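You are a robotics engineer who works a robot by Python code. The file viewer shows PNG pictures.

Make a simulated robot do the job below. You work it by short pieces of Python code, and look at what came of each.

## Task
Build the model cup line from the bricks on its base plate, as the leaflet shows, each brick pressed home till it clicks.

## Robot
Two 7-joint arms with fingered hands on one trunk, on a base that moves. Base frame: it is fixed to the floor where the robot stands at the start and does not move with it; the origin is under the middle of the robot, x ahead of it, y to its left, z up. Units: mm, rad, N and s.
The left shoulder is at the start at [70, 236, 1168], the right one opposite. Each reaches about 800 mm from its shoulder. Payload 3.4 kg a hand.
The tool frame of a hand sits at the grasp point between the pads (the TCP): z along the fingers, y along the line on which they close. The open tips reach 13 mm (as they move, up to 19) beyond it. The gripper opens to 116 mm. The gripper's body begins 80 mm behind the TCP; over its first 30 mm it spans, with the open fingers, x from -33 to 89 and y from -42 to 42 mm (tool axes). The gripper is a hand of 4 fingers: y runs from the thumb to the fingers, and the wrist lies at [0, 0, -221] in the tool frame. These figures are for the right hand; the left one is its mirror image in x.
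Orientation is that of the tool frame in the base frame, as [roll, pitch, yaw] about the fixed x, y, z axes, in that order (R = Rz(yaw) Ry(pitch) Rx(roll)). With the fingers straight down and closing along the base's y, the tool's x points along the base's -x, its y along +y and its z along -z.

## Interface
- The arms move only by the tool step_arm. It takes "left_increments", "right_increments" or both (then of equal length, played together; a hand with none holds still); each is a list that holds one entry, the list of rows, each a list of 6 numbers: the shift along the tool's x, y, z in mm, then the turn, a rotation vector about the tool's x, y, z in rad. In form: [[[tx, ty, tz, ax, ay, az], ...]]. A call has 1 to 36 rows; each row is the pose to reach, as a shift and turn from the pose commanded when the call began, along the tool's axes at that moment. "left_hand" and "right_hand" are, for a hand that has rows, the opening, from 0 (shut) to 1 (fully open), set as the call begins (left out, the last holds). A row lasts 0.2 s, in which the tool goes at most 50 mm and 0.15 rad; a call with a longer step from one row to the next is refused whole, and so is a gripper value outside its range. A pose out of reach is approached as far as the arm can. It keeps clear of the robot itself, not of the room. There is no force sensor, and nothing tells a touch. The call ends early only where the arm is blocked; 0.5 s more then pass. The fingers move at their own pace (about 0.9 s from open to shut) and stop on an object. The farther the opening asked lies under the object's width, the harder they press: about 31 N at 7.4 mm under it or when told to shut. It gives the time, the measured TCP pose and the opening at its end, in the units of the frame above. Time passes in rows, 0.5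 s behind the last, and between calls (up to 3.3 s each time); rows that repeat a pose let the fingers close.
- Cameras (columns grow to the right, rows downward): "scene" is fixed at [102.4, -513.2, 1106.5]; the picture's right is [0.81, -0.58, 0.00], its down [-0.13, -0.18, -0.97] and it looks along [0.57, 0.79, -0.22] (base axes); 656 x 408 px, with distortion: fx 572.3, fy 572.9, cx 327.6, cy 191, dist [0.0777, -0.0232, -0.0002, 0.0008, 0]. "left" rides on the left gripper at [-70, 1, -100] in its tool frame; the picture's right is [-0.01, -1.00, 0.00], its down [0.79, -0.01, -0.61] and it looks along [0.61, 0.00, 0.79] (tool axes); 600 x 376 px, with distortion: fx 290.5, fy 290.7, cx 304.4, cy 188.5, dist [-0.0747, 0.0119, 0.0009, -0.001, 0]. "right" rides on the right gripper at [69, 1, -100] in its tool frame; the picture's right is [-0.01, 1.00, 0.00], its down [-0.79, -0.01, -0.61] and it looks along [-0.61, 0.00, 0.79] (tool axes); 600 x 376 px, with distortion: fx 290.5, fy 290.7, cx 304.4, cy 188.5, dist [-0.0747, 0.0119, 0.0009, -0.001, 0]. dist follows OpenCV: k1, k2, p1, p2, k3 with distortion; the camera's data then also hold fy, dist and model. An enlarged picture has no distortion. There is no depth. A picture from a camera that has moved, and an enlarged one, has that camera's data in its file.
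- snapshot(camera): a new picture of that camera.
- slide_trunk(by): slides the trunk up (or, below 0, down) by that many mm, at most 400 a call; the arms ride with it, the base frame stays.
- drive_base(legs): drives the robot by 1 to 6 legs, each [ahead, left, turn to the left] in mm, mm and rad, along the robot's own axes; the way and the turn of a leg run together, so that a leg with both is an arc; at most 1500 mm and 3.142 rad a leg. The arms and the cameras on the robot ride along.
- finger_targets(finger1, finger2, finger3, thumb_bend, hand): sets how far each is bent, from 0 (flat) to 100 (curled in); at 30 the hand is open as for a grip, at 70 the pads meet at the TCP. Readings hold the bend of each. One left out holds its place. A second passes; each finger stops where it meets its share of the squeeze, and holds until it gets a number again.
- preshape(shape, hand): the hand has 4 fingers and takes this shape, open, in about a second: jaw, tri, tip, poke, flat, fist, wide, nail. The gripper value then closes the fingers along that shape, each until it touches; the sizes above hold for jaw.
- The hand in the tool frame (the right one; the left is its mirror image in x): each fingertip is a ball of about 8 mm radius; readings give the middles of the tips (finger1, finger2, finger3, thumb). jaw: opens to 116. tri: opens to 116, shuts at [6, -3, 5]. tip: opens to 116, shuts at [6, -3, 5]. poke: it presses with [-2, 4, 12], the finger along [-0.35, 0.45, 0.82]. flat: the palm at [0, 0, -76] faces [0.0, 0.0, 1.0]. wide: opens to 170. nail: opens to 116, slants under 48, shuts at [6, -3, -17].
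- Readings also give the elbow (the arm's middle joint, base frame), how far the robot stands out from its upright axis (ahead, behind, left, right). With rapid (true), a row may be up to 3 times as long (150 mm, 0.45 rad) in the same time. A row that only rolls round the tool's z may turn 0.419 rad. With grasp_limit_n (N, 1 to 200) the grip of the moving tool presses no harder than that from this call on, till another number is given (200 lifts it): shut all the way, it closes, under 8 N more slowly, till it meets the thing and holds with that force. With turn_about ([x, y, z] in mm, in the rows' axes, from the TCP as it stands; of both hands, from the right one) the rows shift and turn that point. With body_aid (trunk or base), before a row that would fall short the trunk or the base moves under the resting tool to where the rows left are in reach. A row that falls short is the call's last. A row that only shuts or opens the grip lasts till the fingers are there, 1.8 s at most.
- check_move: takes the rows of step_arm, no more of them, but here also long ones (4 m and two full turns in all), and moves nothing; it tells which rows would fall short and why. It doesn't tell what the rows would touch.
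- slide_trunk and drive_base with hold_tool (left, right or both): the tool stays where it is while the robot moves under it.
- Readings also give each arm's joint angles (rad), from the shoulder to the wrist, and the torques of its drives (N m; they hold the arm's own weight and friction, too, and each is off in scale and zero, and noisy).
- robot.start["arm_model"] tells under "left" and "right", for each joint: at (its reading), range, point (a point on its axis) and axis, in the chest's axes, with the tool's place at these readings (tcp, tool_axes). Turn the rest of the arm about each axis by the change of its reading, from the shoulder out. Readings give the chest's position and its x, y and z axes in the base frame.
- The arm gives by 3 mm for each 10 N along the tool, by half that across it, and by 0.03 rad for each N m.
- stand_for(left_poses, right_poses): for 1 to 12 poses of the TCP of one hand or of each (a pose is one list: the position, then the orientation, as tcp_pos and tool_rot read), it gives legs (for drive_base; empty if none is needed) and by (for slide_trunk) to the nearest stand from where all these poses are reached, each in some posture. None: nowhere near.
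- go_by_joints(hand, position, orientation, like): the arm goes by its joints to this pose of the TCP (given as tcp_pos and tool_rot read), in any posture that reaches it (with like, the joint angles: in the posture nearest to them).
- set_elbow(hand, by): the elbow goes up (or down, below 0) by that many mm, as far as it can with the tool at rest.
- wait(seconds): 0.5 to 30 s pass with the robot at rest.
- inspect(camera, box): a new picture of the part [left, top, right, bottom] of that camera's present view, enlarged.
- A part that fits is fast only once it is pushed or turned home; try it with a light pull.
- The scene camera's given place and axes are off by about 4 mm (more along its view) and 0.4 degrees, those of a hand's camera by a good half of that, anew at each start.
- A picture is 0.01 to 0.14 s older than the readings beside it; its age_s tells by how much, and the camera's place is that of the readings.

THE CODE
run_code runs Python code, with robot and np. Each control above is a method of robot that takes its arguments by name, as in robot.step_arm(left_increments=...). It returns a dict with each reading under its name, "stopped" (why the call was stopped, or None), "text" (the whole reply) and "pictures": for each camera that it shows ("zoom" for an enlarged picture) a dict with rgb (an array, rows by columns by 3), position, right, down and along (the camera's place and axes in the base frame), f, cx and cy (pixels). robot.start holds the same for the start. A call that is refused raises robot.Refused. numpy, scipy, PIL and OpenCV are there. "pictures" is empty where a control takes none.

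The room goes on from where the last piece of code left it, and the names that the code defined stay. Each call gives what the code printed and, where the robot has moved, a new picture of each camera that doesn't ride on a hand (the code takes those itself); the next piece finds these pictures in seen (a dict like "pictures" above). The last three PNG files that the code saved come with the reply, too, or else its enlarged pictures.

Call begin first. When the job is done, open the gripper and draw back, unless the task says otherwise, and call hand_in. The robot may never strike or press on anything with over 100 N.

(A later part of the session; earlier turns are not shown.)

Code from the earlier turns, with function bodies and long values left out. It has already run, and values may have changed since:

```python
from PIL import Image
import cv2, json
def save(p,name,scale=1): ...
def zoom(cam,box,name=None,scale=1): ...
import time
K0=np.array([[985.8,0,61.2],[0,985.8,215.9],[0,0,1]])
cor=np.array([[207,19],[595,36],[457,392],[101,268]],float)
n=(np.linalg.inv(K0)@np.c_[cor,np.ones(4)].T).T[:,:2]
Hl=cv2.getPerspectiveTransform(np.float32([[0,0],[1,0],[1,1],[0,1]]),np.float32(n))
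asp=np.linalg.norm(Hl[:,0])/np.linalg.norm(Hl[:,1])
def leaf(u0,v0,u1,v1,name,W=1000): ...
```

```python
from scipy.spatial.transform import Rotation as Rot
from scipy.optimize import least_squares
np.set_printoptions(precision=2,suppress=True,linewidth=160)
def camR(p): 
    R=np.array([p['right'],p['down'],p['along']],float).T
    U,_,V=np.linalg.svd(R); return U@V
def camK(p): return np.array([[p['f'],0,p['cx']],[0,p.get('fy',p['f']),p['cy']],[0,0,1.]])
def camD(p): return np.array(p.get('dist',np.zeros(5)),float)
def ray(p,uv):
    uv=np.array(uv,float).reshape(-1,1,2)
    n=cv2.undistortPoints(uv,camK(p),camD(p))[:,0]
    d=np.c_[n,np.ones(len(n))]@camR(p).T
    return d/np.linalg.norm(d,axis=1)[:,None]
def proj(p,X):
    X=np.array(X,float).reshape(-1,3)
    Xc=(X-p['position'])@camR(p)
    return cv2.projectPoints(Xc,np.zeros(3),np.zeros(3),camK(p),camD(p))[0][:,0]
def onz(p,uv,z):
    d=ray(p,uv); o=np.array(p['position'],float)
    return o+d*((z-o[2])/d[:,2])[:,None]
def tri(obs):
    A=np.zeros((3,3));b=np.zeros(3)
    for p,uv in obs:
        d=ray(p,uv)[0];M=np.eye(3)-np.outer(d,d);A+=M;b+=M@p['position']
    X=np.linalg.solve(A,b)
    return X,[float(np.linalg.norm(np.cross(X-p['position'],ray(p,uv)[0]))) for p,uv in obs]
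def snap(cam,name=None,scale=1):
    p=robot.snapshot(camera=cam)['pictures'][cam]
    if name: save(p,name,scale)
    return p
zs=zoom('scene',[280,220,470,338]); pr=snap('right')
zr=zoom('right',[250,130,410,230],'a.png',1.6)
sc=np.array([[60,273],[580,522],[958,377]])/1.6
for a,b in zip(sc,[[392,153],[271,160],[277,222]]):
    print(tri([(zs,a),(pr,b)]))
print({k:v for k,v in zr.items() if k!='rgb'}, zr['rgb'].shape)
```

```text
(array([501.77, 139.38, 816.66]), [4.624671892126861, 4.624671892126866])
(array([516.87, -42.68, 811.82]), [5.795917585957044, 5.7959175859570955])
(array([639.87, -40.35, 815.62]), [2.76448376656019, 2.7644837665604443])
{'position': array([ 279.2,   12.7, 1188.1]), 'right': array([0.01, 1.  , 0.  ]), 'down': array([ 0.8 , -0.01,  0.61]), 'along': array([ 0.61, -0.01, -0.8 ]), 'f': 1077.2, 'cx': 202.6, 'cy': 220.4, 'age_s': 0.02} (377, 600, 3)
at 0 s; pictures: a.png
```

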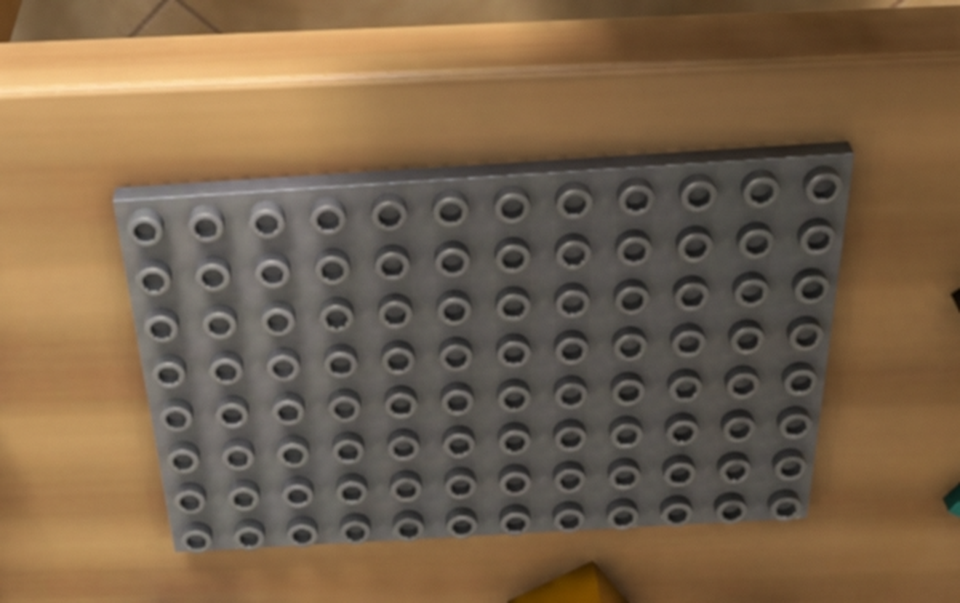

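```python
S=dict(robot.start)
def upd(r):
    for k,v in r.items():
        if k not in('pictures',): S[k]=v
    if r.get('stopped'): print('STOPPED:',r['stopped'])
    return r
def pose(h): return np.array(S[h+'_tcp_pos'],float), Rot.from_euler('xyz',S[h+'_tool_rot']).as_matrix()
def Rdown(yaw=0.,pitch=0.,roll=0.):
    # yaw (deg) about base z of the straight-down tool; pitch/roll about tool y / x
    return Rot.from_euler('z',yaw,degrees=True).as_matrix()@np.diag([-1.,1,-1])@Rot.from_euler('yx',[pitch,roll],degrees=True).as_matrix()
def rows_to(h,pos,R=None,step=30,astep=0.12,ease=True):
    p0,R0=pose(h)
    if R is None: R=R0
    t=R0.T@(np.array(pos,float)-p0); a=Rot.from_matrix(R0.T@R).as_rotvec()
    n=max(1,int(np.ceil(max(np.linalg.norm(t)/step,np.linalg.norm(a)/astep))))
    f=np.arange(1,n+1)/n
    return [list(map(float,np.r_[t,a]*x)) for x in f]
def step(h,rows,hand=None,**kw):
    a={h+'_increments':[rows]}
    if hand is not None: a[h+'_hand']=float(hand)
    return upd(robot.step_arm(**a,**kw))
def goto(h,pos,R=None,hand=None,step_=30,astep=0.12,hold=1,**kw):
    while True:
        rows=rows_to(h,pos,R,step_,astep)
        if len(rows)+hold<=36:
            return step(h,rows+[rows[-1]]*hold,hand,**kw)
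        r=step(h,rows[:34],hand,**kw)
        if r.get('stopped'): return r
def grip(h,v,n=1,**kw): return step(h,[[0.]*6]*n,v,**kw)
def show(h):
    print(h,S[h+'_tcp_pos'],S[h+'_tool_rot'],'w',S[h+'_gripper_width'],'bend',S[h+'_bend'],'tips',S[h+'_fingertips'])
r=goto('right',[347,12,980],Rdown())
print(r['text'])
for sh in ['tip','tri','nail','jaw']:
    upd(robot.preshape(shape=sh,hand='right')); print(sh); show('right')
    for v in [0.45,0.28,0.14,0.0]:
        grip('right',v); show('right')
        if v==0.28:
            a=zoom('scene',[150,60,330,220]); b=snap('right')
            globals()['im_'+sh]=(a,b)
    grip('right',1)
def mont(ims,name,cols=2,scale=1):
    ims=[np.asarray(i['rgb'] if isinstance(i,dict) else i).astype(np.uint8) for i in ims]
    H=max(i.shape[0] for i in ims);W=max(i.shape[1] for i in ims)
    rows=(len(ims)+cols-1)//cols
    M=np.zeros((H*rows,W*cols,3),np.uint8)
    for k,i in enumerate(ims): M[k//cols*H:k//cols*H+i.shape[0],k%cols*W:k%cols*W+i.shape[1]]=i
    save({'rgb':M},name,scale)
mont([im_tip[0],im_tri[0],im_nail[0],im_jaw[0]],'a.png');mont([im_tip[1],im_tri[1],im_nail[1],im_jaw[1]],'b.png')
```

```text
time: 2.0
left_tcp_pos: [341.1, 319.0, 1100.0]
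left_tool_rot: [-3.138, -0.003, -3.14]
left_gripper_width: 116.0
left_shape: jaw
left_bend: [30.0, 30.0, 30.0, 30.0]
left_fingertips: [[-19.3, 66.7, 5.2], [19.2, 66.1, 5.3], [18.8, -66.2, 4.9], [-18.6, -66.0, 5.3]]
left_joint angles: [1.557, 1.405, -1.014, 2.178, -1.241, 2.009, -0.724]
left_joint torques: [5.36, 0.27, 5.46, -1.34, -0.09, -0.08, 0.04]
left_elbow: [138.1, 502.8, 1183.6]
right_tcp_pos: [346.1, 11.2, 980.6]
right_tool_rot: [3.14, 0.002, -3.141]
right_gripper_width: 115.6
right_shape: jaw
right_bend: [30.0, 30.0, 30.0, 30.0]
right_fingertips: [[19.1, 66.2, 5.3], [-19.1, 65.8, 5.1], [-19.1, -65.8, 4.8], [19.1, -65.5, 4.5]]
right_joint angles: [1.532, 0.314, -1.435, 1.965, 1.58, -1.696, 0.079]
right_joint torques: [9.91, 0.4, 6.32, 0.6, 0.09, -0.1, -0.03]
right_elbow: [337.4, -291.2, 1163.6]
right joints allow a turn about the tool's z of: [2.967, -2.967]
trunk travel left (down, up): [-675.0, 265.0]
robot x, y, heading: [-0.9, -0.8, 0.005]
stands out: [437.0, 263.0, 572.0, 347.0]
chest position: [2.4, 1.2, 1169.1]
chest axes: [[1.0, 0.0, -0.0022], [0.0, 1.0, -0.0012], [0.0022, 0.0012, 1.0]]
tip
right [346.2, 11.2, 980.6] [3.14, 0.002, -3.141] w 115.6 bend [30.0, 30.0, 30.0, 30.0] tips [[19.1, 66.2, 5.3], [-19.1, 65.8, 5.1], [-19.1, -65.8, 4.8], [19.1, -65.5, 4.5]]
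right [346.2, 11.2, 980.6] [3.14, 0.002, -3.141] w 52.1 bend [52.0, 52.0, 52.0, 52.0] tips [[19.3, 34.4, 4.3], [-19.6, 33.3, 4.6], [-19.6, -33.2, 4.8], [19.1, -34.6, 4.4]]
right [346.2, 11.2, 980.6] [3.14, 0.002, -3.141] w 32.3 bend [59.0, 59.0, 59.0, 59.0] tips [[19.0, 23.4, 4.1], [-18.9, 22.9, 3.8], [-18.4, -24.2, 4.1], [18.0, -23.9, 5.2]]
right [346.2, 11.2, 980.6] [3.14, 0.002, -3.141] w 16.7 bend [65.0, 65.0, 65.0, 64.0] tips [[18.2, 14.8, 4.2], [-18.8, 14.9, 3.7], [-19.1, -15.1, 4.1], [19.2, -17.0, 4.3]]
right [346.2, 11.2, 980.6] [3.14, 0.002, -3.141] w 0.2 bend [72.0, 71.0, 72.0, 73.0] tips [[18.2, 5.1, 4.2], [-18.5, 5.2, 4.2], [-20.1, -3.4, 5.7], [18.7, -4.7, 3.3]]
tri
right [346.2, 11.2, 980.6] [3.14, 0.002, -3.141] w 115.3 bend [30.0, 30.0, 30.0, 30.0] tips [[18.8, 66.5, 5.0], [-19.1, 66.0, 4.9], [-18.6, -66.0, 4.8], [19.6, -66.2, 5.8]]
right [346.2, 11.2, 980.6] [3.14, 0.002, -3.141] w 51.0 bend [52.0, 52.0, 52.0, 52.0] tips [[18.8, 33.9, 5.1], [-18.8, 34.0, 5.6], [-18.5, -32.7, 4.9], [19.1, -34.5, 4.9]]
right [346.2, 11.2, 980.6] [3.14, 0.002, -3.141] w 33.0 bend [60.0, 59.0, 60.0, 58.0] tips [[18.7, 23.4, 3.3], [-18.6, 23.6, 4.6], [-18.6, -22.4, 3.8], [19.2, -24.7, 3.9]]
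right [346.2, 11.2, 980.6] [3.14, 0.002, -3.141] w 16.0 bend [65.0, 65.0, 65.0, 65.0] tips [[18.7, 16.8, 5.3], [-19.6, 15.2, 3.8], [-19.1, -16.2, 4.6], [18.8, -16.1, 5.1]]
right [346.2, 11.2, 980.6] [3.14, 0.002, -3.141] w 0.0 bend [71.0, 71.0, 72.0, 70.0] tips [[18.9, 5.2, 3.4], [-19.0, 4.1, 3.7], [-18.8, -4.1, 4.3], [19.0, -3.6, 3.5]]
nail
right [346.2, 11.2, 980.6] [3.14, 0.002, -3.141] w 115.9 bend [30.0, 30.0, 30.0, 29.0] tips [[19.5, 65.9, 5.3], [-19.3, 64.6, 4.7], [-19.1, -66.2, 3.5], [18.5, -65.6, 4.9]]
right [346.1, 11.2, 980.6] [3.14, 0.002, -3.141] w 52.1 bend [56.0, 56.0, 56.0, 48.0] tips [[18.9, 31.1, -11.1], [-18.9, 31.4, -10.5], [-19.0, -30.3, -10.4], [19.4, -31.9, -10.5]]
right [346.2, 11.2, 980.6] [3.14, 0.002, -3.141] w 31.2 bend [63.0, 63.0, 63.0, 48.0] tips [[19.4, 24.2, -17.0], [-19.0, 23.8, -17.1], [-19.2, -25.0, -17.0], [19.0, -24.6, -17.5]]
right [346.2, 11.2, 980.6] [3.14, 0.002, -3.141] w 16.2 bend [70.0, 70.0, 71.0, 48.0] tips [[18.4, 15.2, -17.8], [-19.3, 15.1, -17.2], [-18.8, -15.0, -17.1], [18.0, -15.9, -17.6]]
right [346.2, 11.2, 980.6] [3.14, 0.002, -3.141] w 0.2 bend [77.0, 77.0, 77.0, 57.0] tips [[18.9, 5.5, -17.9], [-18.5, 4.5, -17.7], [-18.7, -5.1, -19.3], [19.4, -3.7, -19.3]]
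jaw
right [346.2, 11.2, 980.6] [3.14, 0.002, -3.141] w 115.0 bend [30.0, 30.0, 30.0, 30.0] tips [[18.5, 66.1, 4.9], [-19.7, 64.7, 4.9], [-18.9, -65.2, 4.9], [19.3, -66.8, 5.4]]
right [346.2, 11.2, 980.6] [3.14, 0.002, -3.141] w 51.6 bend [52.0, 53.0, 53.0, 52.0] tips [[19.0, 33.0, 3.4], [-19.1, 32.7, 4.0], [-18.9, -33.5, 4.2], [18.7, -33.9, 4.4]]
right [346.1, 11.2, 980.6] [3.14, 0.002, -3.141] w 32.8 bend [60.0, 60.0, 60.0, 58.0] tips [[18.8, 22.6, 4.3], [-19.4, 23.2, 4.7], [-18.5, -23.3, 4.3], [18.8, -24.6, 3.8]]
right [346.1, 11.2, 980.6] [3.14, 0.002, -3.141] w 14.4 bend [65.0, 65.0, 65.0, 65.0] tips [[19.1, 15.9, 4.7], [-18.8, 15.6, 3.5], [-18.9, -17.1, 3.6], [18.4, -15.7, 4.8]]
right [346.2, 11.2, 980.6] [3.14, 0.002, -3.141] w 0.0 bend [71.0, 71.0, 72.0, 72.0] tips [[18.9, 4.9, 5.1], [-18.7, 4.0, 3.9], [-19.4, -4.5, 4.4], [19.5, -3.7, 2.3]]
at 34 s; pictures: scene, a.png, b.png
```

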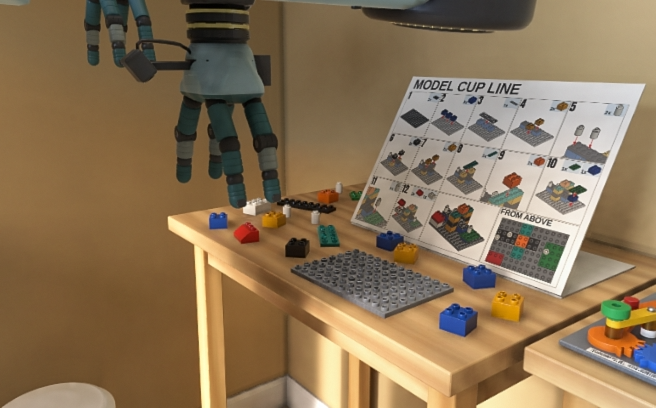

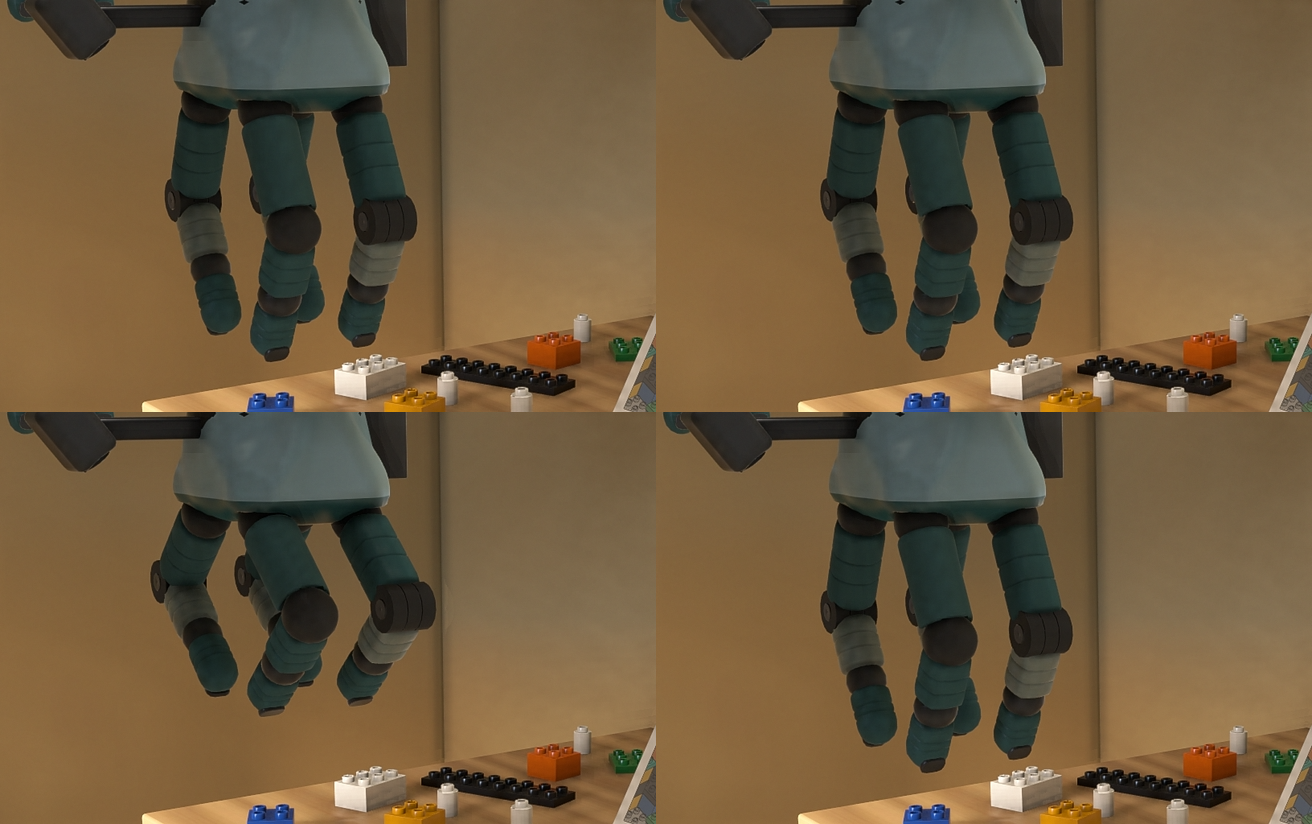

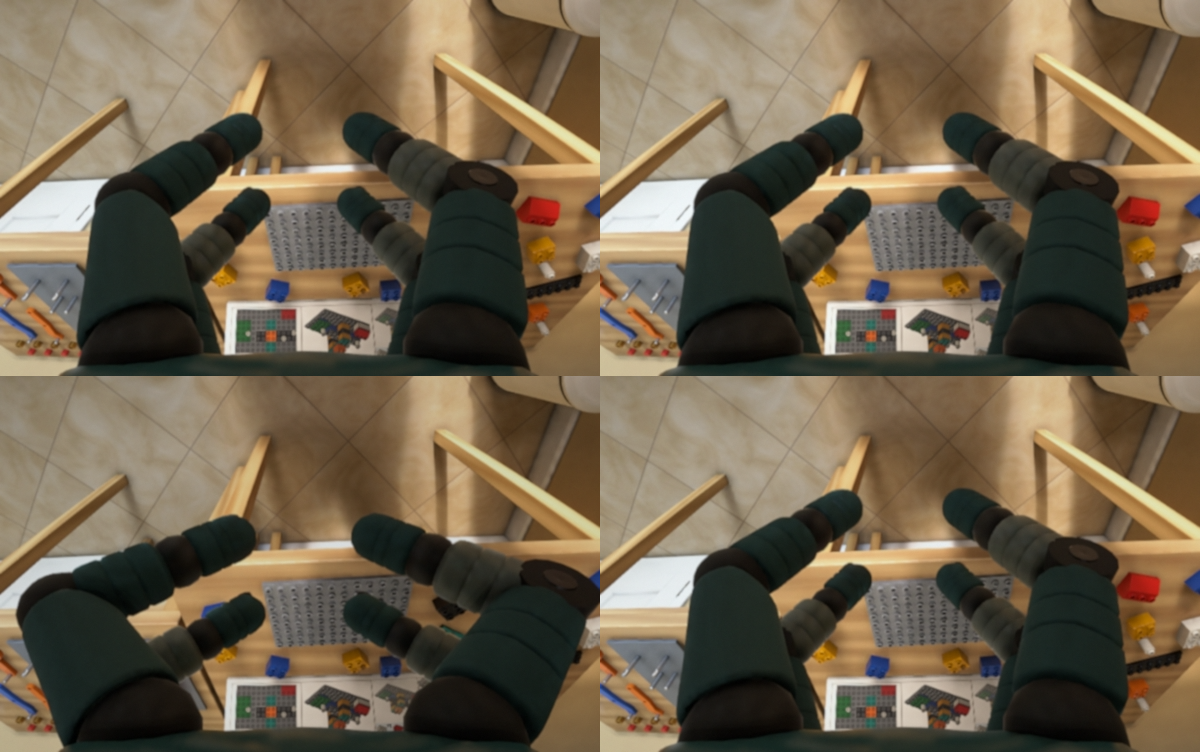

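```python
ps=robot.start['pictures']['scene']
pts={'blueA':(218,215),'red':(247,228),'white':(257,203),'yelA':(274,214),'blk':(297,242),'teal':(328,237),'r1':(286,207),'r2':(315,213),'blkpl':(306,203),'orange':(328,192),'r3':(339,183),'green':(357,193),'blueB':(390,236),'yelB':(406,248),'blueC':(479,270),'yelC':(508,299),'blueD':(459,313)}
for k,v in pts.items(): print(k,onz(ps,v,822)[0])
for k,v in {'tabFL':(168,217),'tabFR':(452,393),'leafBL':(352,222),'leafBR':(561,295),'tabBL':(366,182)}.items(): print(k,onz(ps,v,802)[0])
print('wall corner floor',onz(ps,(286,375),80))
pl=snap('left','a.png',1.5)
print('wall',onz(pl,[(160,95),(165,130)],0), 'bin',onz(pl,[(165,40),(215,40),(165,85)],400))
for zz in (0,200,300):print('base',zz,onz(pl,[(350,42),(440,42),(462,100),(330,100),(340,160)],zz))
```

```text
blueA [539.8  447.75 822.  ]
red [543.74 340.55 822.  ]
white [643.31 486.05 822.  ]
yelA [628.2  392.66 822.  ]
blk [571.76 224.51 822.  ]
teal [627.34 217.01 822.  ]
r1 [674.1 424.2 822. ]
r2 [695.03 353.47 822.  ]
blkpl [724.01 428.03 822.  ]
orange [817.92 482.13 822.  ]
r3 [893.73 543.16 822.  ]
green [863.69 437.41 822.  ]
blueB [713.78 162.   822.  ]
yelB [692.71 101.59 822.  ]
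blueC [709.59 -25.38 822.  ]
yelC [ 660.72 -109.97  822.  ]
blueD [ 582.12 -103.13  822.  ]
tabFL [484.73 559.19 802.  ]
tabFR [ 478.87 -187.45  802.  ]
leafBL [757.13 318.65 802.  ]
leafBR [ 767.71 -112.45  802.  ]
tabBL [1012.34  587.01  802.  ]
wall corner floor [[1000.2   975.18   80.  ]]
wall [[ -10.63  925.05    0.  ]
 [-174.35  947.25    0.  ]] bin [[274.22 670.78 400.  ]
 [272.04 541.85 400.  ]
 [158.32 700.67 400.  ]]
base 0 [[ 197.87  139.8     0.  ]
 [ 209.08 -209.26    0.  ]
 [ -18.65 -370.37    0.  ]
 [ -32.85  202.88    0.  ]
 [-331.16  136.2     0.  ]]
base 200 [[ 233.44  169.67  200.  ]
 [ 242.78 -121.13  200.  ]
 [  53.06 -255.35  200.  ]
 [  41.23  222.23  200.  ]
 [-207.3   166.68  200.  ]]
base 300 [[ 251.23  184.61  300.  ]
 [ 259.64  -77.06  300.  ]
 [  88.92 -197.83  300.  ]
 [  78.27  231.9   300.  ]
 [-145.36  181.91  300.  ]]
at 34 s; pictures: a.png
```

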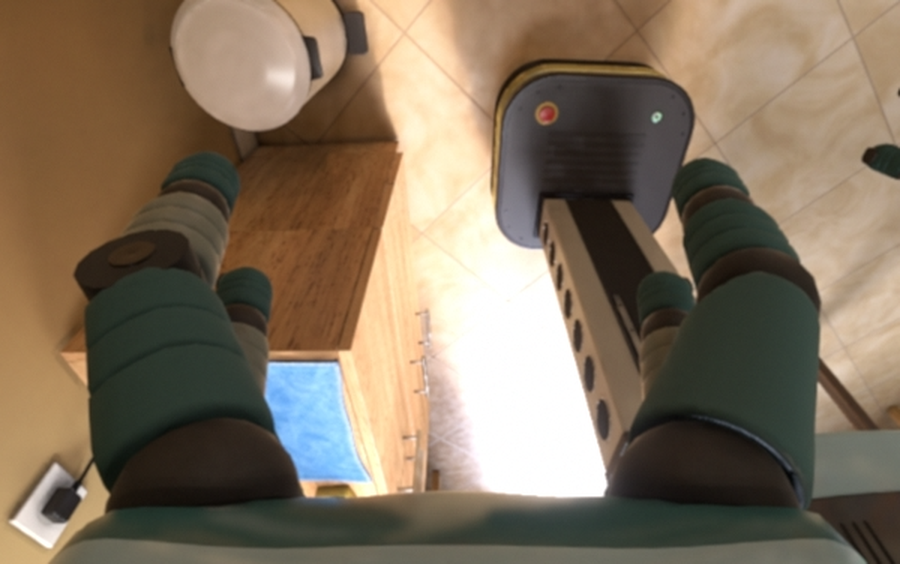

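```python
r=goto('left',[341,319,1000],Rdown()); print(r['text'])
def P6(pos,R): return list(map(float,pos))+list(map(float,Rot.from_matrix(R).as_euler('xyz')))
print(robot.stand_for(left_poses=[P6([570,50,830],Rdown(180)),P6([570,0,930],Rdown(180)),P6([724,428,815],Rdown(180)),P6([540,448,815],Rdown(180))],right_poses=[P6([570,130,830],Rdown()),P6([714,162,815],Rdown()),P6([660,-110,815],Rdown())])['text'])
print(robot.stand_for(left_poses=[P6([894,543,815],Rdown(180)),P6([570,50,930],Rdown(180))])['text'])
print(robot.check_move(left_increments=[[[0,0,0,0,0,1.57],[0,0,0,0,0,3.1]]])['text'])
print(robot.check_move(left_increments=[[[0,0,0,0,0,-1.57],[0,0,0,0,0,-3.1]]])['text'])
```

```text
time: 36.5
left_tcp_pos: [340.6, 318.6, 1000.0]
left_tool_rot: [3.138, 0.0, -3.141]
left_gripper_width: 116.0
left_shape: jaw
left_bend: [30.0, 30.0, 30.0, 30.0]
left_fingertips: [[-19.3, 66.7, 5.2], [19.2, 66.1, 5.3], [18.8, -66.2, 4.9], [-18.6, -66.0, 5.3]]
left_joint angles: [1.34, 1.541, -1.141, 2.318, -1.445, 1.724, -0.787]
left_joint torques: [5.01, 1.78, 5.84, -0.55, -0.04, 0.02, 0.06]
left_elbow: [106.9, 509.8, 1171.2]
right_tcp_pos: [346.1, 11.2, 980.6]
right_tool_rot: [3.14, 0.002, -3.141]
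right_gripper_width: 115.9
right_shape: jaw
right_bend: [30.0, 30.0, 30.0, 29.0]
right_fingertips: [[19.7, 65.7, 4.9], [-18.9, 64.8, 4.7], [-18.4, -64.8, 4.4], [18.8, -66.0, 5.3]]
right_joint angles: [1.532, 0.314, -1.435, 1.963, 1.58, -1.698, 0.079]
right_joint torques: [9.78, 0.17, 5.94, 0.42, 0.01, -0.04, -0.08]
right_elbow: [337.4, -291.2, 1163.6]
left joints allow a turn about the tool's z of: [2.094, -3.665]
trunk travel left (down, up): [-675.0, 265.0]
robot x, y, heading: [-0.9, -0.8, 0.005]
stands out: [436.0, 263.0, 576.0, 347.0]
chest position: [2.3, 1.3, 1169.1]
chest axes: [[1.0, 0.0, -0.0021], [0.0, 1.0, -0.0013], [0.0021, 0.0013, 1.0]]
legs: [[375.0, 150.0, 0.0]]
by: 100.0
legs: [[375.0, 150.0, 0.0], [0.0, 0.0, -0.524]]
by: 0.0
left hand would fall short: row 2 (row 2: joint 7 at its end (1 is at the shoulder); short by 0.0 mm and 0.873 rad; another posture of the arm reaches the last pose; with body_aid the robot looks for a place from which the rows are in reach)
left fingertips at the last pose, as now bent (base frame): [[324.0, 251.0, 994.0], [362.0, 253.0, 994.0], [357.0, 385.0, 995.0], [319.0, 383.0, 995.0]]
every row is in reach
left fingertips at the last pose, as now bent (base frame): [[319.0, 253.0, 994.0], [357.0, 251.0, 994.0], [363.0, 383.0, 995.0], [325.0, 385.0, 995.0]]
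at 36 s; pictures: scene
```

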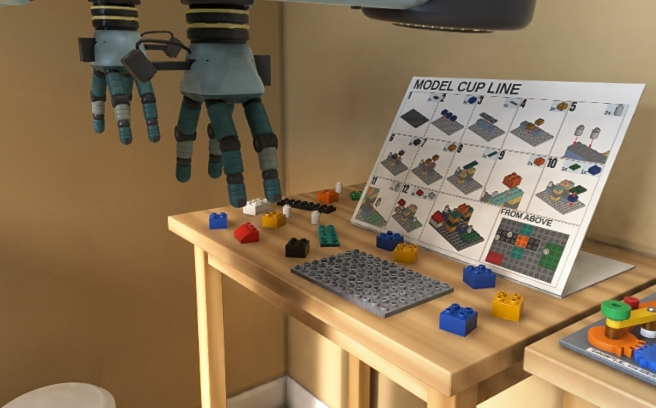

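```python
rows=[[0,0,0,0,0,-np.pi*k/12] for k in range(1,13)]
r=step('left',rows); show('left'); print(S['left_joint angles'])
r=upd(robot.drive_base(legs=[[230,130,0]])); print(r['text'])
pl=snap('left','a.png',1.5); pr=snap('right','b.png',1.5)
```

```text
left [340.5, 316.9, 999.7] [-3.138, 0.001, 0.001] w 116.0 bend [30.0, 30.0, 30.0, 30.0] tips [[-19.3, 66.7, 5.2], [19.2, 66.1, 5.3], [18.8, -66.2, 4.9], [-18.6, -66.0, 5.3]]
[1.232, 1.531, -1.033, 2.318, -1.449, 1.73, 2.363]
time: 41.7
left_tcp_pos: [575.1, 445.3, 998.0]
left_tool_rot: [-3.14, 0.004, -0.008]
left_gripper_width: 116.0
left_shape: jaw
left_bend: [30.0, 30.0, 30.0, 30.0]
left_fingertips: [[-19.3, 66.7, 5.2], [19.2, 66.1, 5.3], [18.8, -66.2, 4.9], [-18.6, -66.0, 5.3]]
left_joint angles: [1.232, 1.531, -1.035, 2.314, -1.449, 1.728, 2.356]
left_joint torques: [4.93, 3.22, 6.04, -0.61, 0.04, -0.05, 0.06]
left_elbow: [344.0, 634.8, 1173.4]
right_tcp_pos: [579.7, 139.1, 979.1]
right_tool_rot: [3.141, 0.0, 3.137]
right_gripper_width: 115.9
right_shape: jaw
right_bend: [30.0, 30.0, 30.0, 29.0]
right_fingertips: [[19.7, 65.7, 4.9], [-18.9, 64.8, 4.7], [-18.4, -64.8, 4.4], [18.8, -66.0, 5.3]]
right_joint angles: [1.532, 0.312, -1.435, 1.962, 1.581, -1.698, 0.077]
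right_joint torques: [10.13, 0.31, 6.23, 0.54, 0.04, -0.05, 0.0]
right_elbow: [572.5, -168.0, 1162.6]
trunk travel left (down, up): [-677.0, 263.0]
robot x, y, heading: [233.0, 126.3, -0.001]
stands out: [409.0, 263.0, 576.0, 346.0]
chest position: [234.7, 130.3, 1170.4]
chest axes: [[1.0, -0.0028, -0.0032], [0.0028, 1.0, -0.0017], [0.0032, 0.0016, 1.0]]
at 42 s; pictures: scene, a.png, b.png
```

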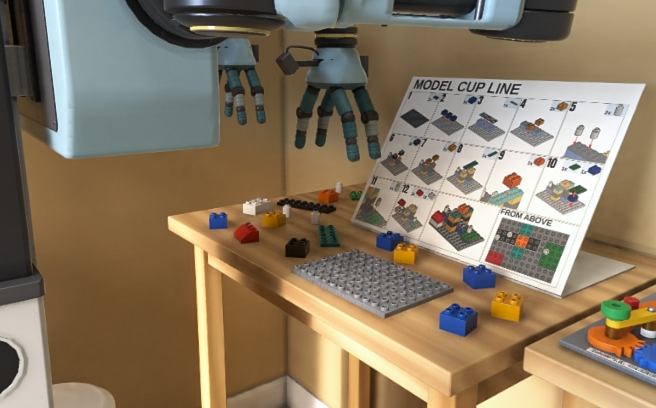

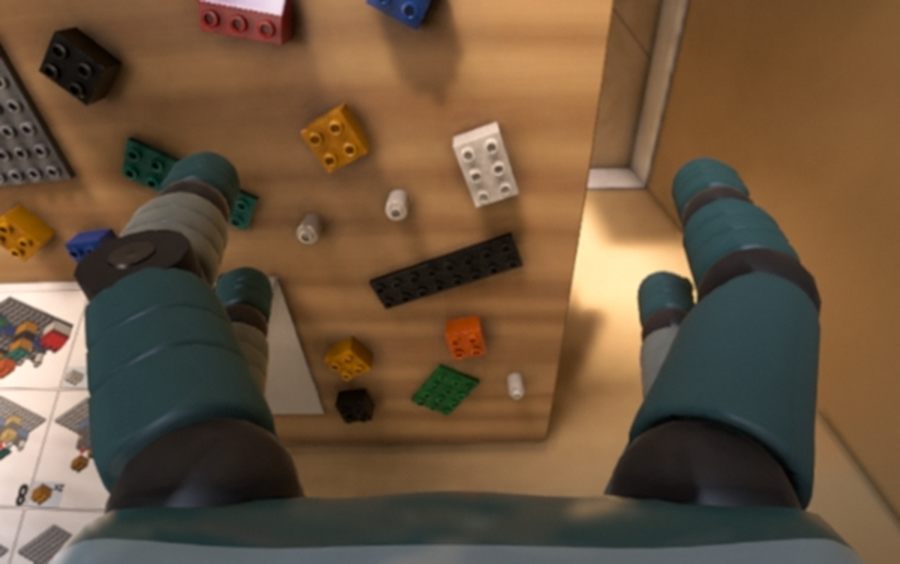

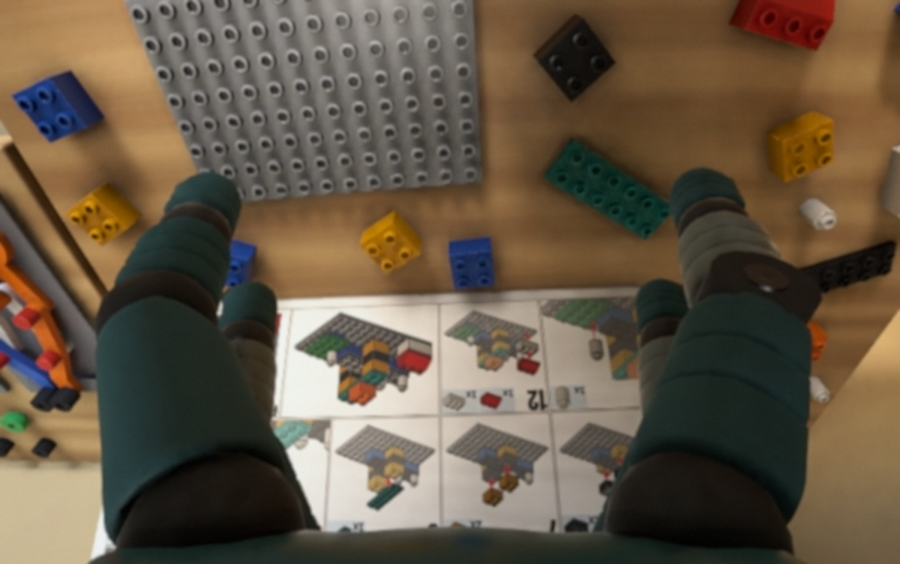

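```python
r=goto('right',[545,50,900],Rdown()); show('right'); print(S['right_joint angles'],S['right_elbow'])
pr=snap('right','a.png',1.5)
z1=zoom('right',[250,80,350,143],'b.png',1.6)
z2=zoom('right',[200,40,410,172],'c.png',1.6)
```

```text
right [544.2, 48.4, 901.5] [3.138, 0.004, 3.139] w 115.9 bend [30.0, 30.0, 30.0, 30.0] tips [[19.7, 65.7, 4.9], [-18.9, 64.8, 4.7], [-18.4, -64.8, 4.4], [18.8, -66.0, 5.3]]
[1.379, 0.67, -1.569, 2.297, 1.375, -1.578, 0.054] [529.7, -255.2, 1125.4]
at 43 s; pictures: scene, a.png, b.png, c.png
```

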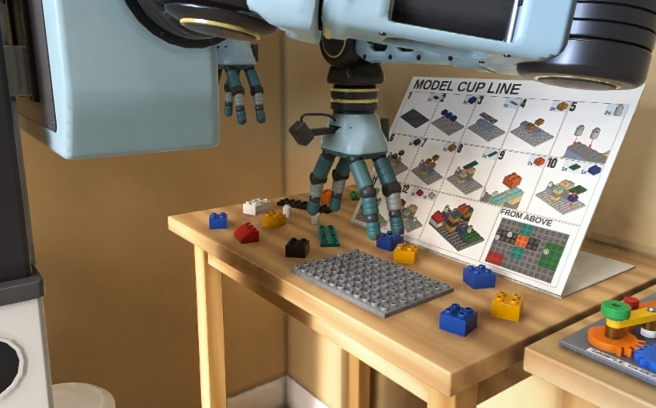

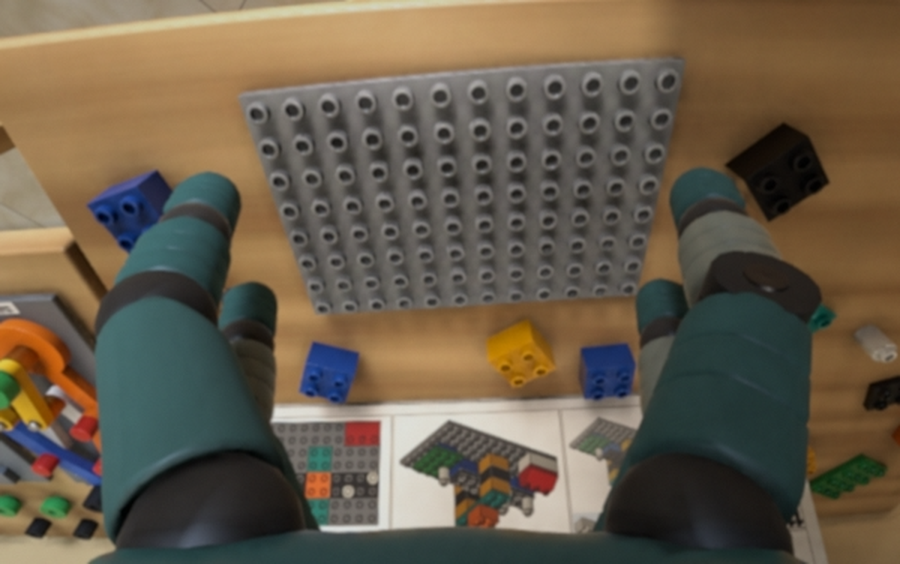

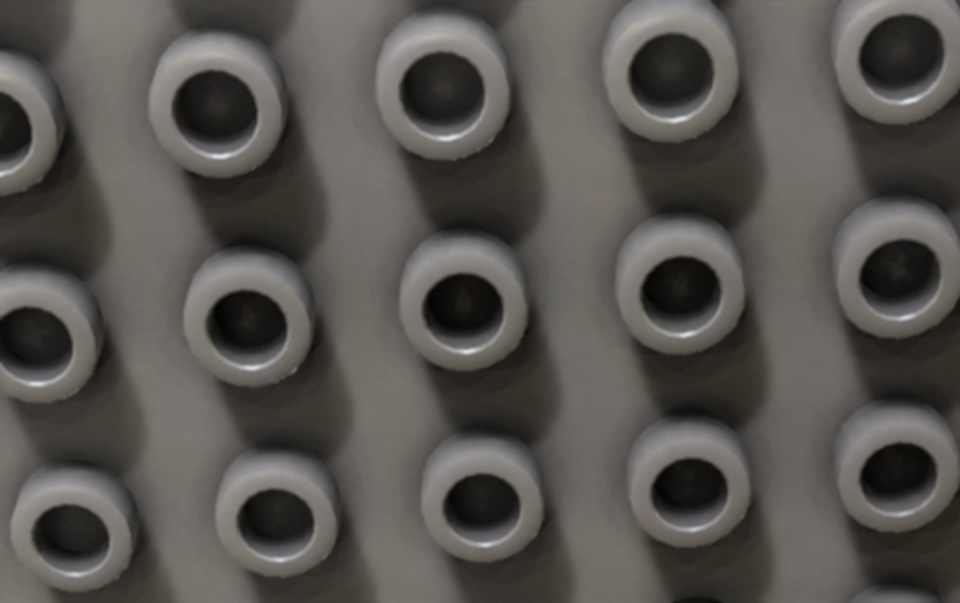

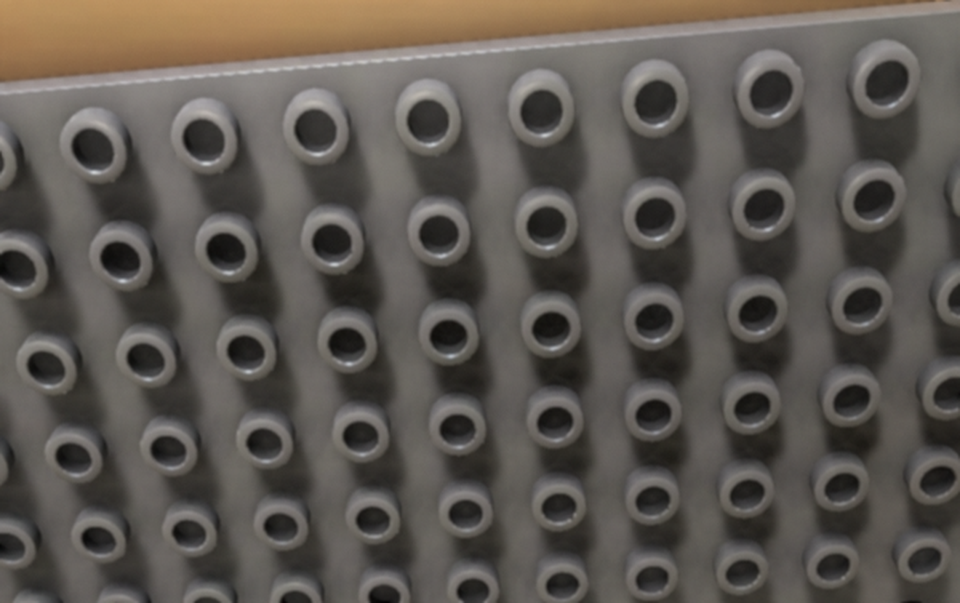

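```python
src=r'''
import numpy as np, cv2
from scipy.spatial.transform import Rotation as Rot
from scipy import ndimage as ndi
DIM=dict(P=16.0,gap=0.1,ro=4.7,ri=2.95,hs=4.4,HB=19.2,HP=6.4,rc=7.8,lip=6.0)
def Tm(R=None,t=(0,0,0)):
    T=np.eye(4)
    if R is not None: T[:3,:3]=R
    T[:3,3]=t; return T
def Tz(x,y,z,yaw): return Tm(Rot.from_euler('z',yaw,degrees=True).as_matrix(),(x,y,z))
def inv(T): return np.linalg.inv(T)
def ap(T,X): return np.asarray(X,float)@T[:3,:3].T+T[:3,3]
def desc(T):
    e=Rot.from_matrix(T[:3,:3]).as_euler('xyz',degrees=True)
    return np.r_[T[:3,3],e]
def Obj(kind,nx,ny,T): return dict(kind=kind,nx=nx,ny=ny,T=T)
def hgt(o): return DIM['HP'] if o['kind']=='plate' else DIM['HB']
def studs(o):
    P=DIM['P']; xs=(np.arange(o['nx'])-(o['nx']-1)/2)*P; ys=(np.arange(o['ny'])-(o['ny']-1)/2)*P
    if o['kind']=='slope': ys=ys[1:]
    return np.array([(x,y) for x in xs for y in ys])
def poly(o):
    a=o['nx']*DIM['P']/2-DIM['gap']; b=o['ny']*DIM['P']/2-DIM['gap']; h=hgt(o)
    if o['kind']=='slope': prof=[(-b,0),(b,0),(b,h),(0,h),(-b,DIM['lip'])]
    else: prof=[(-b,0),(b,0),(b,h),(-b,h)]
    prof=np.array(prof,float); n=len(prof); N=[];D=[];E=[]
    for i in range(n):
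        d=prof[(i+1)%n]-prof[i]; nn=np.array([0,d[1],-d[0]]); nn/=np.linalg.norm(nn)
        N.append(nn); D.append(nn[1:]@prof[i])
    N+= [np.array([1.,0,0]),np.array([-1.,0,0])]; D+=[a,a]
    for i in range(n):
        p=prof[i];q=prof[(i+1)%n]
        E.append((np.r_[-a,p],np.r_[a,p],i,(i-1)%n))
        E.append((np.r_[a,p],np.r_[a,q],i,n)); E.append((np.r_[-a,p],np.r_[-a,q],i,n+1))
    return np.array(N),np.array(D),E
def samples(o,C,ds=1.2,na=28):
    # returns local pts, local tangents, type: 0 silhouette,1 crease,2 stud outer far,3 inner near,4 stud side,5 bottom edge,6 inner far,7 outer near, 8 stud base
    c=ap(inv(o['T']),C); X=[];Tg=[];Ty=[]; h=hgt(o)
    def add(x,t,ty):
        if len(x): X.append(x);Tg.append(np.broadcast_to(t,x.shape));Ty.append(np.broadcast_to(ty,len(x)))
    def circ(cen,r,z,na,tfar,tnear,thr=0.0):
        th=(np.arange(na)+.5)*2*np.pi/na; u=np.c_[np.cos(th),np.sin(th)]
        p=(cen[:,None,:]+r*u[None]).reshape(-1,2); uu=np.tile(u,(len(cen),1))
        v=c[:2]-p; v/=np.linalg.norm(v,axis=1)[:,None]; f=(v*uu).sum(1)
        ty=np.where(f>thr,tnear,tfar); k=ty>=0
        add(np.c_[p,np.full(len(p),z)][k],np.c_[-uu[:,1],uu[:,0],0*uu[:,0]][k],ty[k])
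    def sides(cen,r,z0,z1,n,ty):
        v=c[:2]-cen; L=np.linalg.norm(v,axis=1)[:,None]; v=v/L; w=np.c_[-v[:,1],v[:,0]]; s=np.minimum(r/L,1)
        for sg in(1,-1):
            p=cen+r*(v*s+sg*w*np.sqrt(1-s*s))
            for z in z0+(z1-z0)*(np.arange(n)+.5)/n: add(np.c_[p,np.full(len(p),z)],np.array([0,0,1.]),ty)
    st=studs(o)
    if o['kind']=='round':
        circ(st,DIM['rc'],h,48,0,1); circ(st,DIM['rc'],0,48,-1,5); sides(st,DIM['rc'],1,h-1,14,0)
    else:
        N,D,E=poly(o); fr=(N@c-D)
        for p,q,i,j in E:
            if fr[i]<=0 and fr[j]<=0: continue
            L=np.linalg.norm(q-p); n=max(1,int((L-2)/ds)); s=(1+(L-2)*(np.arange(n)+.5)/n)/L
            ty=1 if (fr[i]>0 and fr[j]>0) else 0
            if p[2]==0 and q[2]==0 and ty==0: ty=5
            add(p+s[:,None]*(q-p),(q-p)/L,ty)
    zt=h+DIM['hs']
    circ(st,DIM['ro'],zt,na,2,7); circ(st,DIM['ri'],zt,int(na*.7),6,3,-0.25); sides(st,DIM['ro'],h+.5,zt-.5,2,4); circ(st,DIM['ro'],h,na,-1,8,0.1)
    return np.vstack(X),np.vstack(Tg),np.concatenate(Ty)
def hitcyl(c,d,cen,r,z0,z1):
    # c origin, d (n,3) segment vectors; any hit with t in (0,1)
    o=c[:2]-cen; A=(d[:,:2]**2).sum(1)[:,None]+1e-12; B=d[:,:2]@o.T; Cc=(o**2).sum(1)[None]-r*r
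    disc=B*B-A*Cc; ok=disc>0; s=np.sqrt(np.maximum(disc,0)); t0=(-B-s)/A; t1=(-B+s)/A
    dz=np.where(abs(d[:,2])<1e-9,1e-9,d[:,2]); a=(z0-c[2])/dz; b=(z1-c[2])/dz
    t0=np.maximum(t0,np.maximum(np.minimum(a,b),0)[:,None]); t1=np.minimum(t1,np.minimum(np.maximum(a,b),1)[:,None])
    return (ok&(t1>t0)).any(1)
def occluded(o,C,Xw,m):
    Ti=inv(o['T']); c=ap(Ti,C); d=ap(Ti,Xw)-c; h=hgt(o); st=studs(o)
    if m>0:
        L=np.linalg.norm(d,axis=1)[:,None]; d=d*(1-3*m/L)
    hit=hitcyl(c,d,st,DIM['ro']+m,h,h+DIM['hs']+m)
    if o['kind']=='round': hit|=hitcyl(c,d,st,DIM['rc']+m,-m,h+m)
    else:
        N,D,_=poly(o); den=d@N.T; num=(D+m-N@c)[None]; den=np.where(abs(den)<1e-9,1e-9,den); t=num/den
        t0=np.where(den<0,t,0).max(1).clip(0); t1=np.where(den>0,t,1).min(1).clip(None,1)
        hit|=t1>t0
    return hit
def caphit(C,Xw,caps):
    hit=np.zeros(len(Xw),bool); d=Xw-C; L=np.linalg.norm(d,axis=1); u=d/L[:,None]
    for p,q,r in caps:
        for s in np.linspace(0,1,max(2,int(np.linalg.norm(q-p)/3))):
            v=p+s*(q-p)-C; t=np.clip(u@v,0,L); hit|=np.linalg.norm(u*t[:,None]-v,axis=1)<r
    return hit
def vproj(v,X):
    Xc=(X-v['T'][:3,3])@v['T'][:3,:3]; x=Xc[:,:2]/Xc[:,2:]
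    D=v['D']
    if D is not None:
        r2=(x**2).sum(1); k=1+D[0]*r2+D[1]*r2*r2; xy=x[:,0]*x[:,1]
        x=np.c_[x[:,0]*k+2*D[2]*xy+D[3]*(r2+2*x[:,0]**2),x[:,1]*k+D[2]*(r2+2*x[:,1]**2)+2*D[3]*xy]
    return x*v['f']+v['c']
def vis_samples(o,v,others=(),types=(0,1,2,3,4,5),ds=1.2,na=28):
    C=v['T'][:3,3]; X,Tg,Ty=samples(o,C,ds,na); k=np.isin(Ty,types); X,Tg,Ty=X[k],Tg[k],Ty[k]
    Xw=ap(o['T'],X); uv=vproj(v,Xw); H,W=v['im'].shape[:2]
    k=(uv[:,0]>4)&(uv[:,0]<W-5)&(uv[:,1]>4)&(uv[:,1]<H-5)&((Xw-C)@v['T'][:3,2]>10)
    X,Tg,Ty,Xw=X[k],Tg[k],Ty[k],Xw[k]
    if len(X)==0: return X,Tg,Ty
    k=~occluded(o,C,Xw,-0.15)
    for b in others:
        if b is not o: k&=~occluded(b,C,Xw,b.get('m',0.3))
    if v.get('caps'): k&=~caphit(C,Xw,v['caps'])
    return X[k],Tg[k],Ty[k]
def prep(v):
    if 'g' not in v:
        im=np.sqrt(v['im'].astype(np.float32)+4)*16
        v['g']=cv2.GaussianBlur(im,(0,0),0.8)
    return v['g']
def search(v,uv,nrm,rng):
    g=prep(v); R=int(np.ceil(rng))+1; s=np.arange(-R-1,R+1.01,0.5); tg=np.c_[-nrm[:,1],nrm[:,0]]
    pr=0
    for a in(-1.2,0,1.2):
        p=uv[:,None,:]+s[None,:,None]*nrm[:,None,:]+a*tg[:,None,:]
        pr=pr+cv2.remap(g,p[...,0].astype(np.float32),p[...,1].astype(np.float32),cv2.INTER_CUBIC,borderMode=cv2.BORDER_REPLICATE)/3
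    G=np.linalg.norm(pr[:,4:]-pr[:,:-4],axis=2)/2; s=s[2:-2]
    pk=(G[:,1:-1]>=G[:,:-2])&(G[:,1:-1]>G[:,2:]); sc=np.where(pk,np.sqrt(G[:,1:-1])*np.exp(-0.5*(s[1:-1]/(0.7*rng))**2),0)
    i=sc.argmax(1)+1; n=np.arange(len(uv)); a,b,c=G[n,i-1],G[n,i],G[n,i+1]
    off=s[i]+0.5*np.clip(0.5*(a-c)/np.where(abs(a-2*b+c)<1e-6,-1e-6,a-2*b+c),-1,1)
    return off,np.where(sc.max(1)>0,b,0)
def dT(T,x,cen):
    R=Rot.from_rotvec(x[3:]).as_matrix(); return Tm(R,cen+x[:3]-R@cen)@T
def measure(o,v,others,rng_mm,types,ds=1.2,na=28):
    X,Tg,Ty=vis_samples(o,v,others,types,ds,na)
    if len(X)<3: return None
    Xw=ap(o['T'],X); uv=vproj(v,Xw); t=vproj(v,ap(o['T'],X+0.05*Tg))-uv; tl=np.linalg.norm(t,axis=1); t/=tl[:,None]+1e-12
    nrm=np.c_[-t[:,1],t[:,0]]; sc=v['f'][0]/np.median((Xw-v['T'][:3,3])@v['T'][:3,2])
    off,st=search(v,uv,nrm,max(1.5,rng_mm*sc))
    w=np.clip((st-0.7)/3,0,1)*np.clip(tl/0.05/sc*1.5,0,1)*np.array([1,.6,1,1,1,.7,.5,.5,.5])[Ty]
    return dict(X=X,Xw=Xw,uv=uv,n=nrm,off=off,w=w,sc=sc,Ty=Ty,v=v,o=o)
def fit(objs,views,others=(),dof=(0,1,2,3,4,5),rngs=(2.5,1.5,1,.6,.4,.4),types=(0,1,2,3,4,5),prior=None,ds=1.2,na=28):
    """move objs rigidly together to fit the edges. prior: sigmas (6) about the start pose"""
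    if isinstance(objs,dict): objs=[objs]
    dof=list(dof); allo=list(objs)+[b for b in others if not any(b is o for o in objs)]
    cen=ap(objs[0]['T'],[0,0,hgt(objs[0])]); tot=np.zeros(6)
    for rg in rngs:
        ms=[m for m in (measure(o,v,allo,rg,types,ds,na) for o in objs for v in views) if m]
        if not ms: return dict(n=0,rms=9,inl=0,sd=np.full(6,9.),d=tot)
        J=[];r=[];w=[];sg=[]
        for m in ms:
            Jm=np.zeros((len(m['uv']),6))
            for k in dof:
                e=np.zeros(6); e[k]=1e-2 if k<3 else 1e-4
                Jm[:,k]=((vproj(m['v'],ap(dT(np.eye(4),e,cen),m['Xw']))-m['uv'])*m['n']).sum(1)/e[k]
            s=np.hypot(0.08,0.35/m['sc'])
            J.append(Jm[:,dof]/m['sc']/s); r.append(m['off']/m['sc']/s); w.append(m['w']); sg.append(np.full(len(Jm),s))
        J=np.vstack(J);r=np.concatenate(r);w=np.concatenate(w);sg=np.concatenate(sg)
        x=np.zeros(len(dof)); Pm=np.diag(1/np.array([30,30,30,.3,.3,.3] if prior is None else prior,float)[dof]**2)*10
        for it in range(12):
            e=r-J@x; c=np.maximum(rg*(0.8-0.04*it)/sg*0.6,1.3); ww=w/(1+(e/c)**2)**2
            A=J.T@(J*ww[:,None])+Pm; x=np.linalg.solve(A,J.T@(ww*r)-Pm@tot[dof])
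        xx=np.zeros(6); xx[dof]=x; tot+=xx
        for o in objs: o['T']=dT(o['T'],xx,cen)
        cen=cen+xx[:3]
    e=(r-J@x); sd=np.zeros(6); sd[dof]=np.sqrt(np.diag(np.linalg.inv(A))*10); sd[3:]*=57.3; t=tot.copy(); t[3:]*=57.3
    return dict(n=int(w.sum()),rms=round(float(np.sqrt((ww*(e*sg)**2).sum()/max(ww.sum(),1e-9))),3),inl=round(float((w*(abs(e)<2)).sum()/max(w.sum(),1e-9)),2),sd=sd,d=t)
def overlay(v,objs,others=(),scale=1.6,gain=1.0,types=(0,1,2,3,4,5),ds=1.5,na=20):
    im=(255*(v['im']/255.)**(1/gain)).astype(np.uint8)
    im=cv2.resize(im,None,fx=scale,fy=scale,interpolation=cv2.INTER_CUBIC)
    if isinstance(objs,dict): objs=[objs]
    for i,o in enumerate(objs):
        X,_,Ty=vis_samples(o,v,list(objs)+list(others),types,ds,na)
        if len(X)==0: continue
        for p in (vproj(v,ap(o['T'],X))+.5)*scale-.5: cv2.circle(im,(int(round(p[0]*8)),int(round(p[1]*8))),7,[(0,255,0),(255,0,255),(0,255,255)][i%3],-1,cv2.LINE_AA,3)
    return im
'''
open('vis.py','w').write(src); exec(src)
XC={'left':np.eye(4),'right':np.eye(4),'scene':np.eye(4)}
def mkview(p,cam):
    Tr=Tm(camR(p),p['position'])
    v=dict(im=np.asarray(p['rgb']).astype(np.uint8),Trep=Tr,T=Tr@XC[cam],cam=cam,f=np.array([p['f'],p.get('fy',p['f'])]),c=np.array([p['cx'],p['cy']]),D=(np.array(p['dist']) if 'dist' in p else None))
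    return v
def png(im,name): Image.fromarray(im).save(name)
v0=mkview(pr,'right')
c4=np.array([[257,113],[667,80],[630,289],[322,308]])/1.5
print(onz(pr,c4,812))
# plate frame: local x = leaflet columns (to the robot's right), local y = to the back
objp=np.array([[88,-56,10.8],[-88,-56,10.8],[-88,56,10.8],[88,56,10.8]],float)
ok,rv,tv=cv2.solvePnP(objp,c4.astype(float),camK(pr),camD(pr),flags=cv2.SOLVEPNP_IPPE)
Tp=v0['T']@Tm(cv2.Rodrigues(rv)[0],tv[:,0]); print(desc(Tp))
base=Obj('plate',12,8,Tp)
t0=time.time(); print(fit(base,[v0],rngs=(1.5,1,.6)),desc(base['T']),time.time()-t0)
v1=mkview(z1,'right');v2=mkview(z2,'right')
print(fit(base,[v1,v2],rngs=(1,.6,.4)),desc(base['T']))
png(overlay(v0,base,scale=2),'a.png');png(overlay(v1,base,types=range(9),na=40),'b.png');png(overlay(v2,base),'c.png')
```

```text
[[526.47 -33.61 812.  ]
 [514.82 139.49 812.  ]
 [625.41 148.34 812.  ]
 [636.61 -26.65 812.  ]]
[551.57  56.43 821.26 111.88  -1.28  89.9 ]
{'n': 297, 'rms': 0.199, 'inl': 0.39, 'sd': array([0.19, 0.41, 0.34, 0.34, 0.2 , 0.27]), 'd': array([-0.67,  0.13,  0.92,  0.16,  0.44,  0.1 ])} [550.92  56.55 822.22 112.32  -1.44  89.99] 0.22430825233459473
{'n': 53, 'rms': 0.119, 'inl': 0.42, 'sd': array([14.38, 30.  , 29.45, 16.8 , 15.44,  3.68]), 'd': array([-0.26,  0.  , -0.06, -0.03,  0.07,  0.16])} [550.67  56.53 822.18 112.39  -1.4   90.15]
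at 43 s; pictures: a.png, b.png, c.png
```

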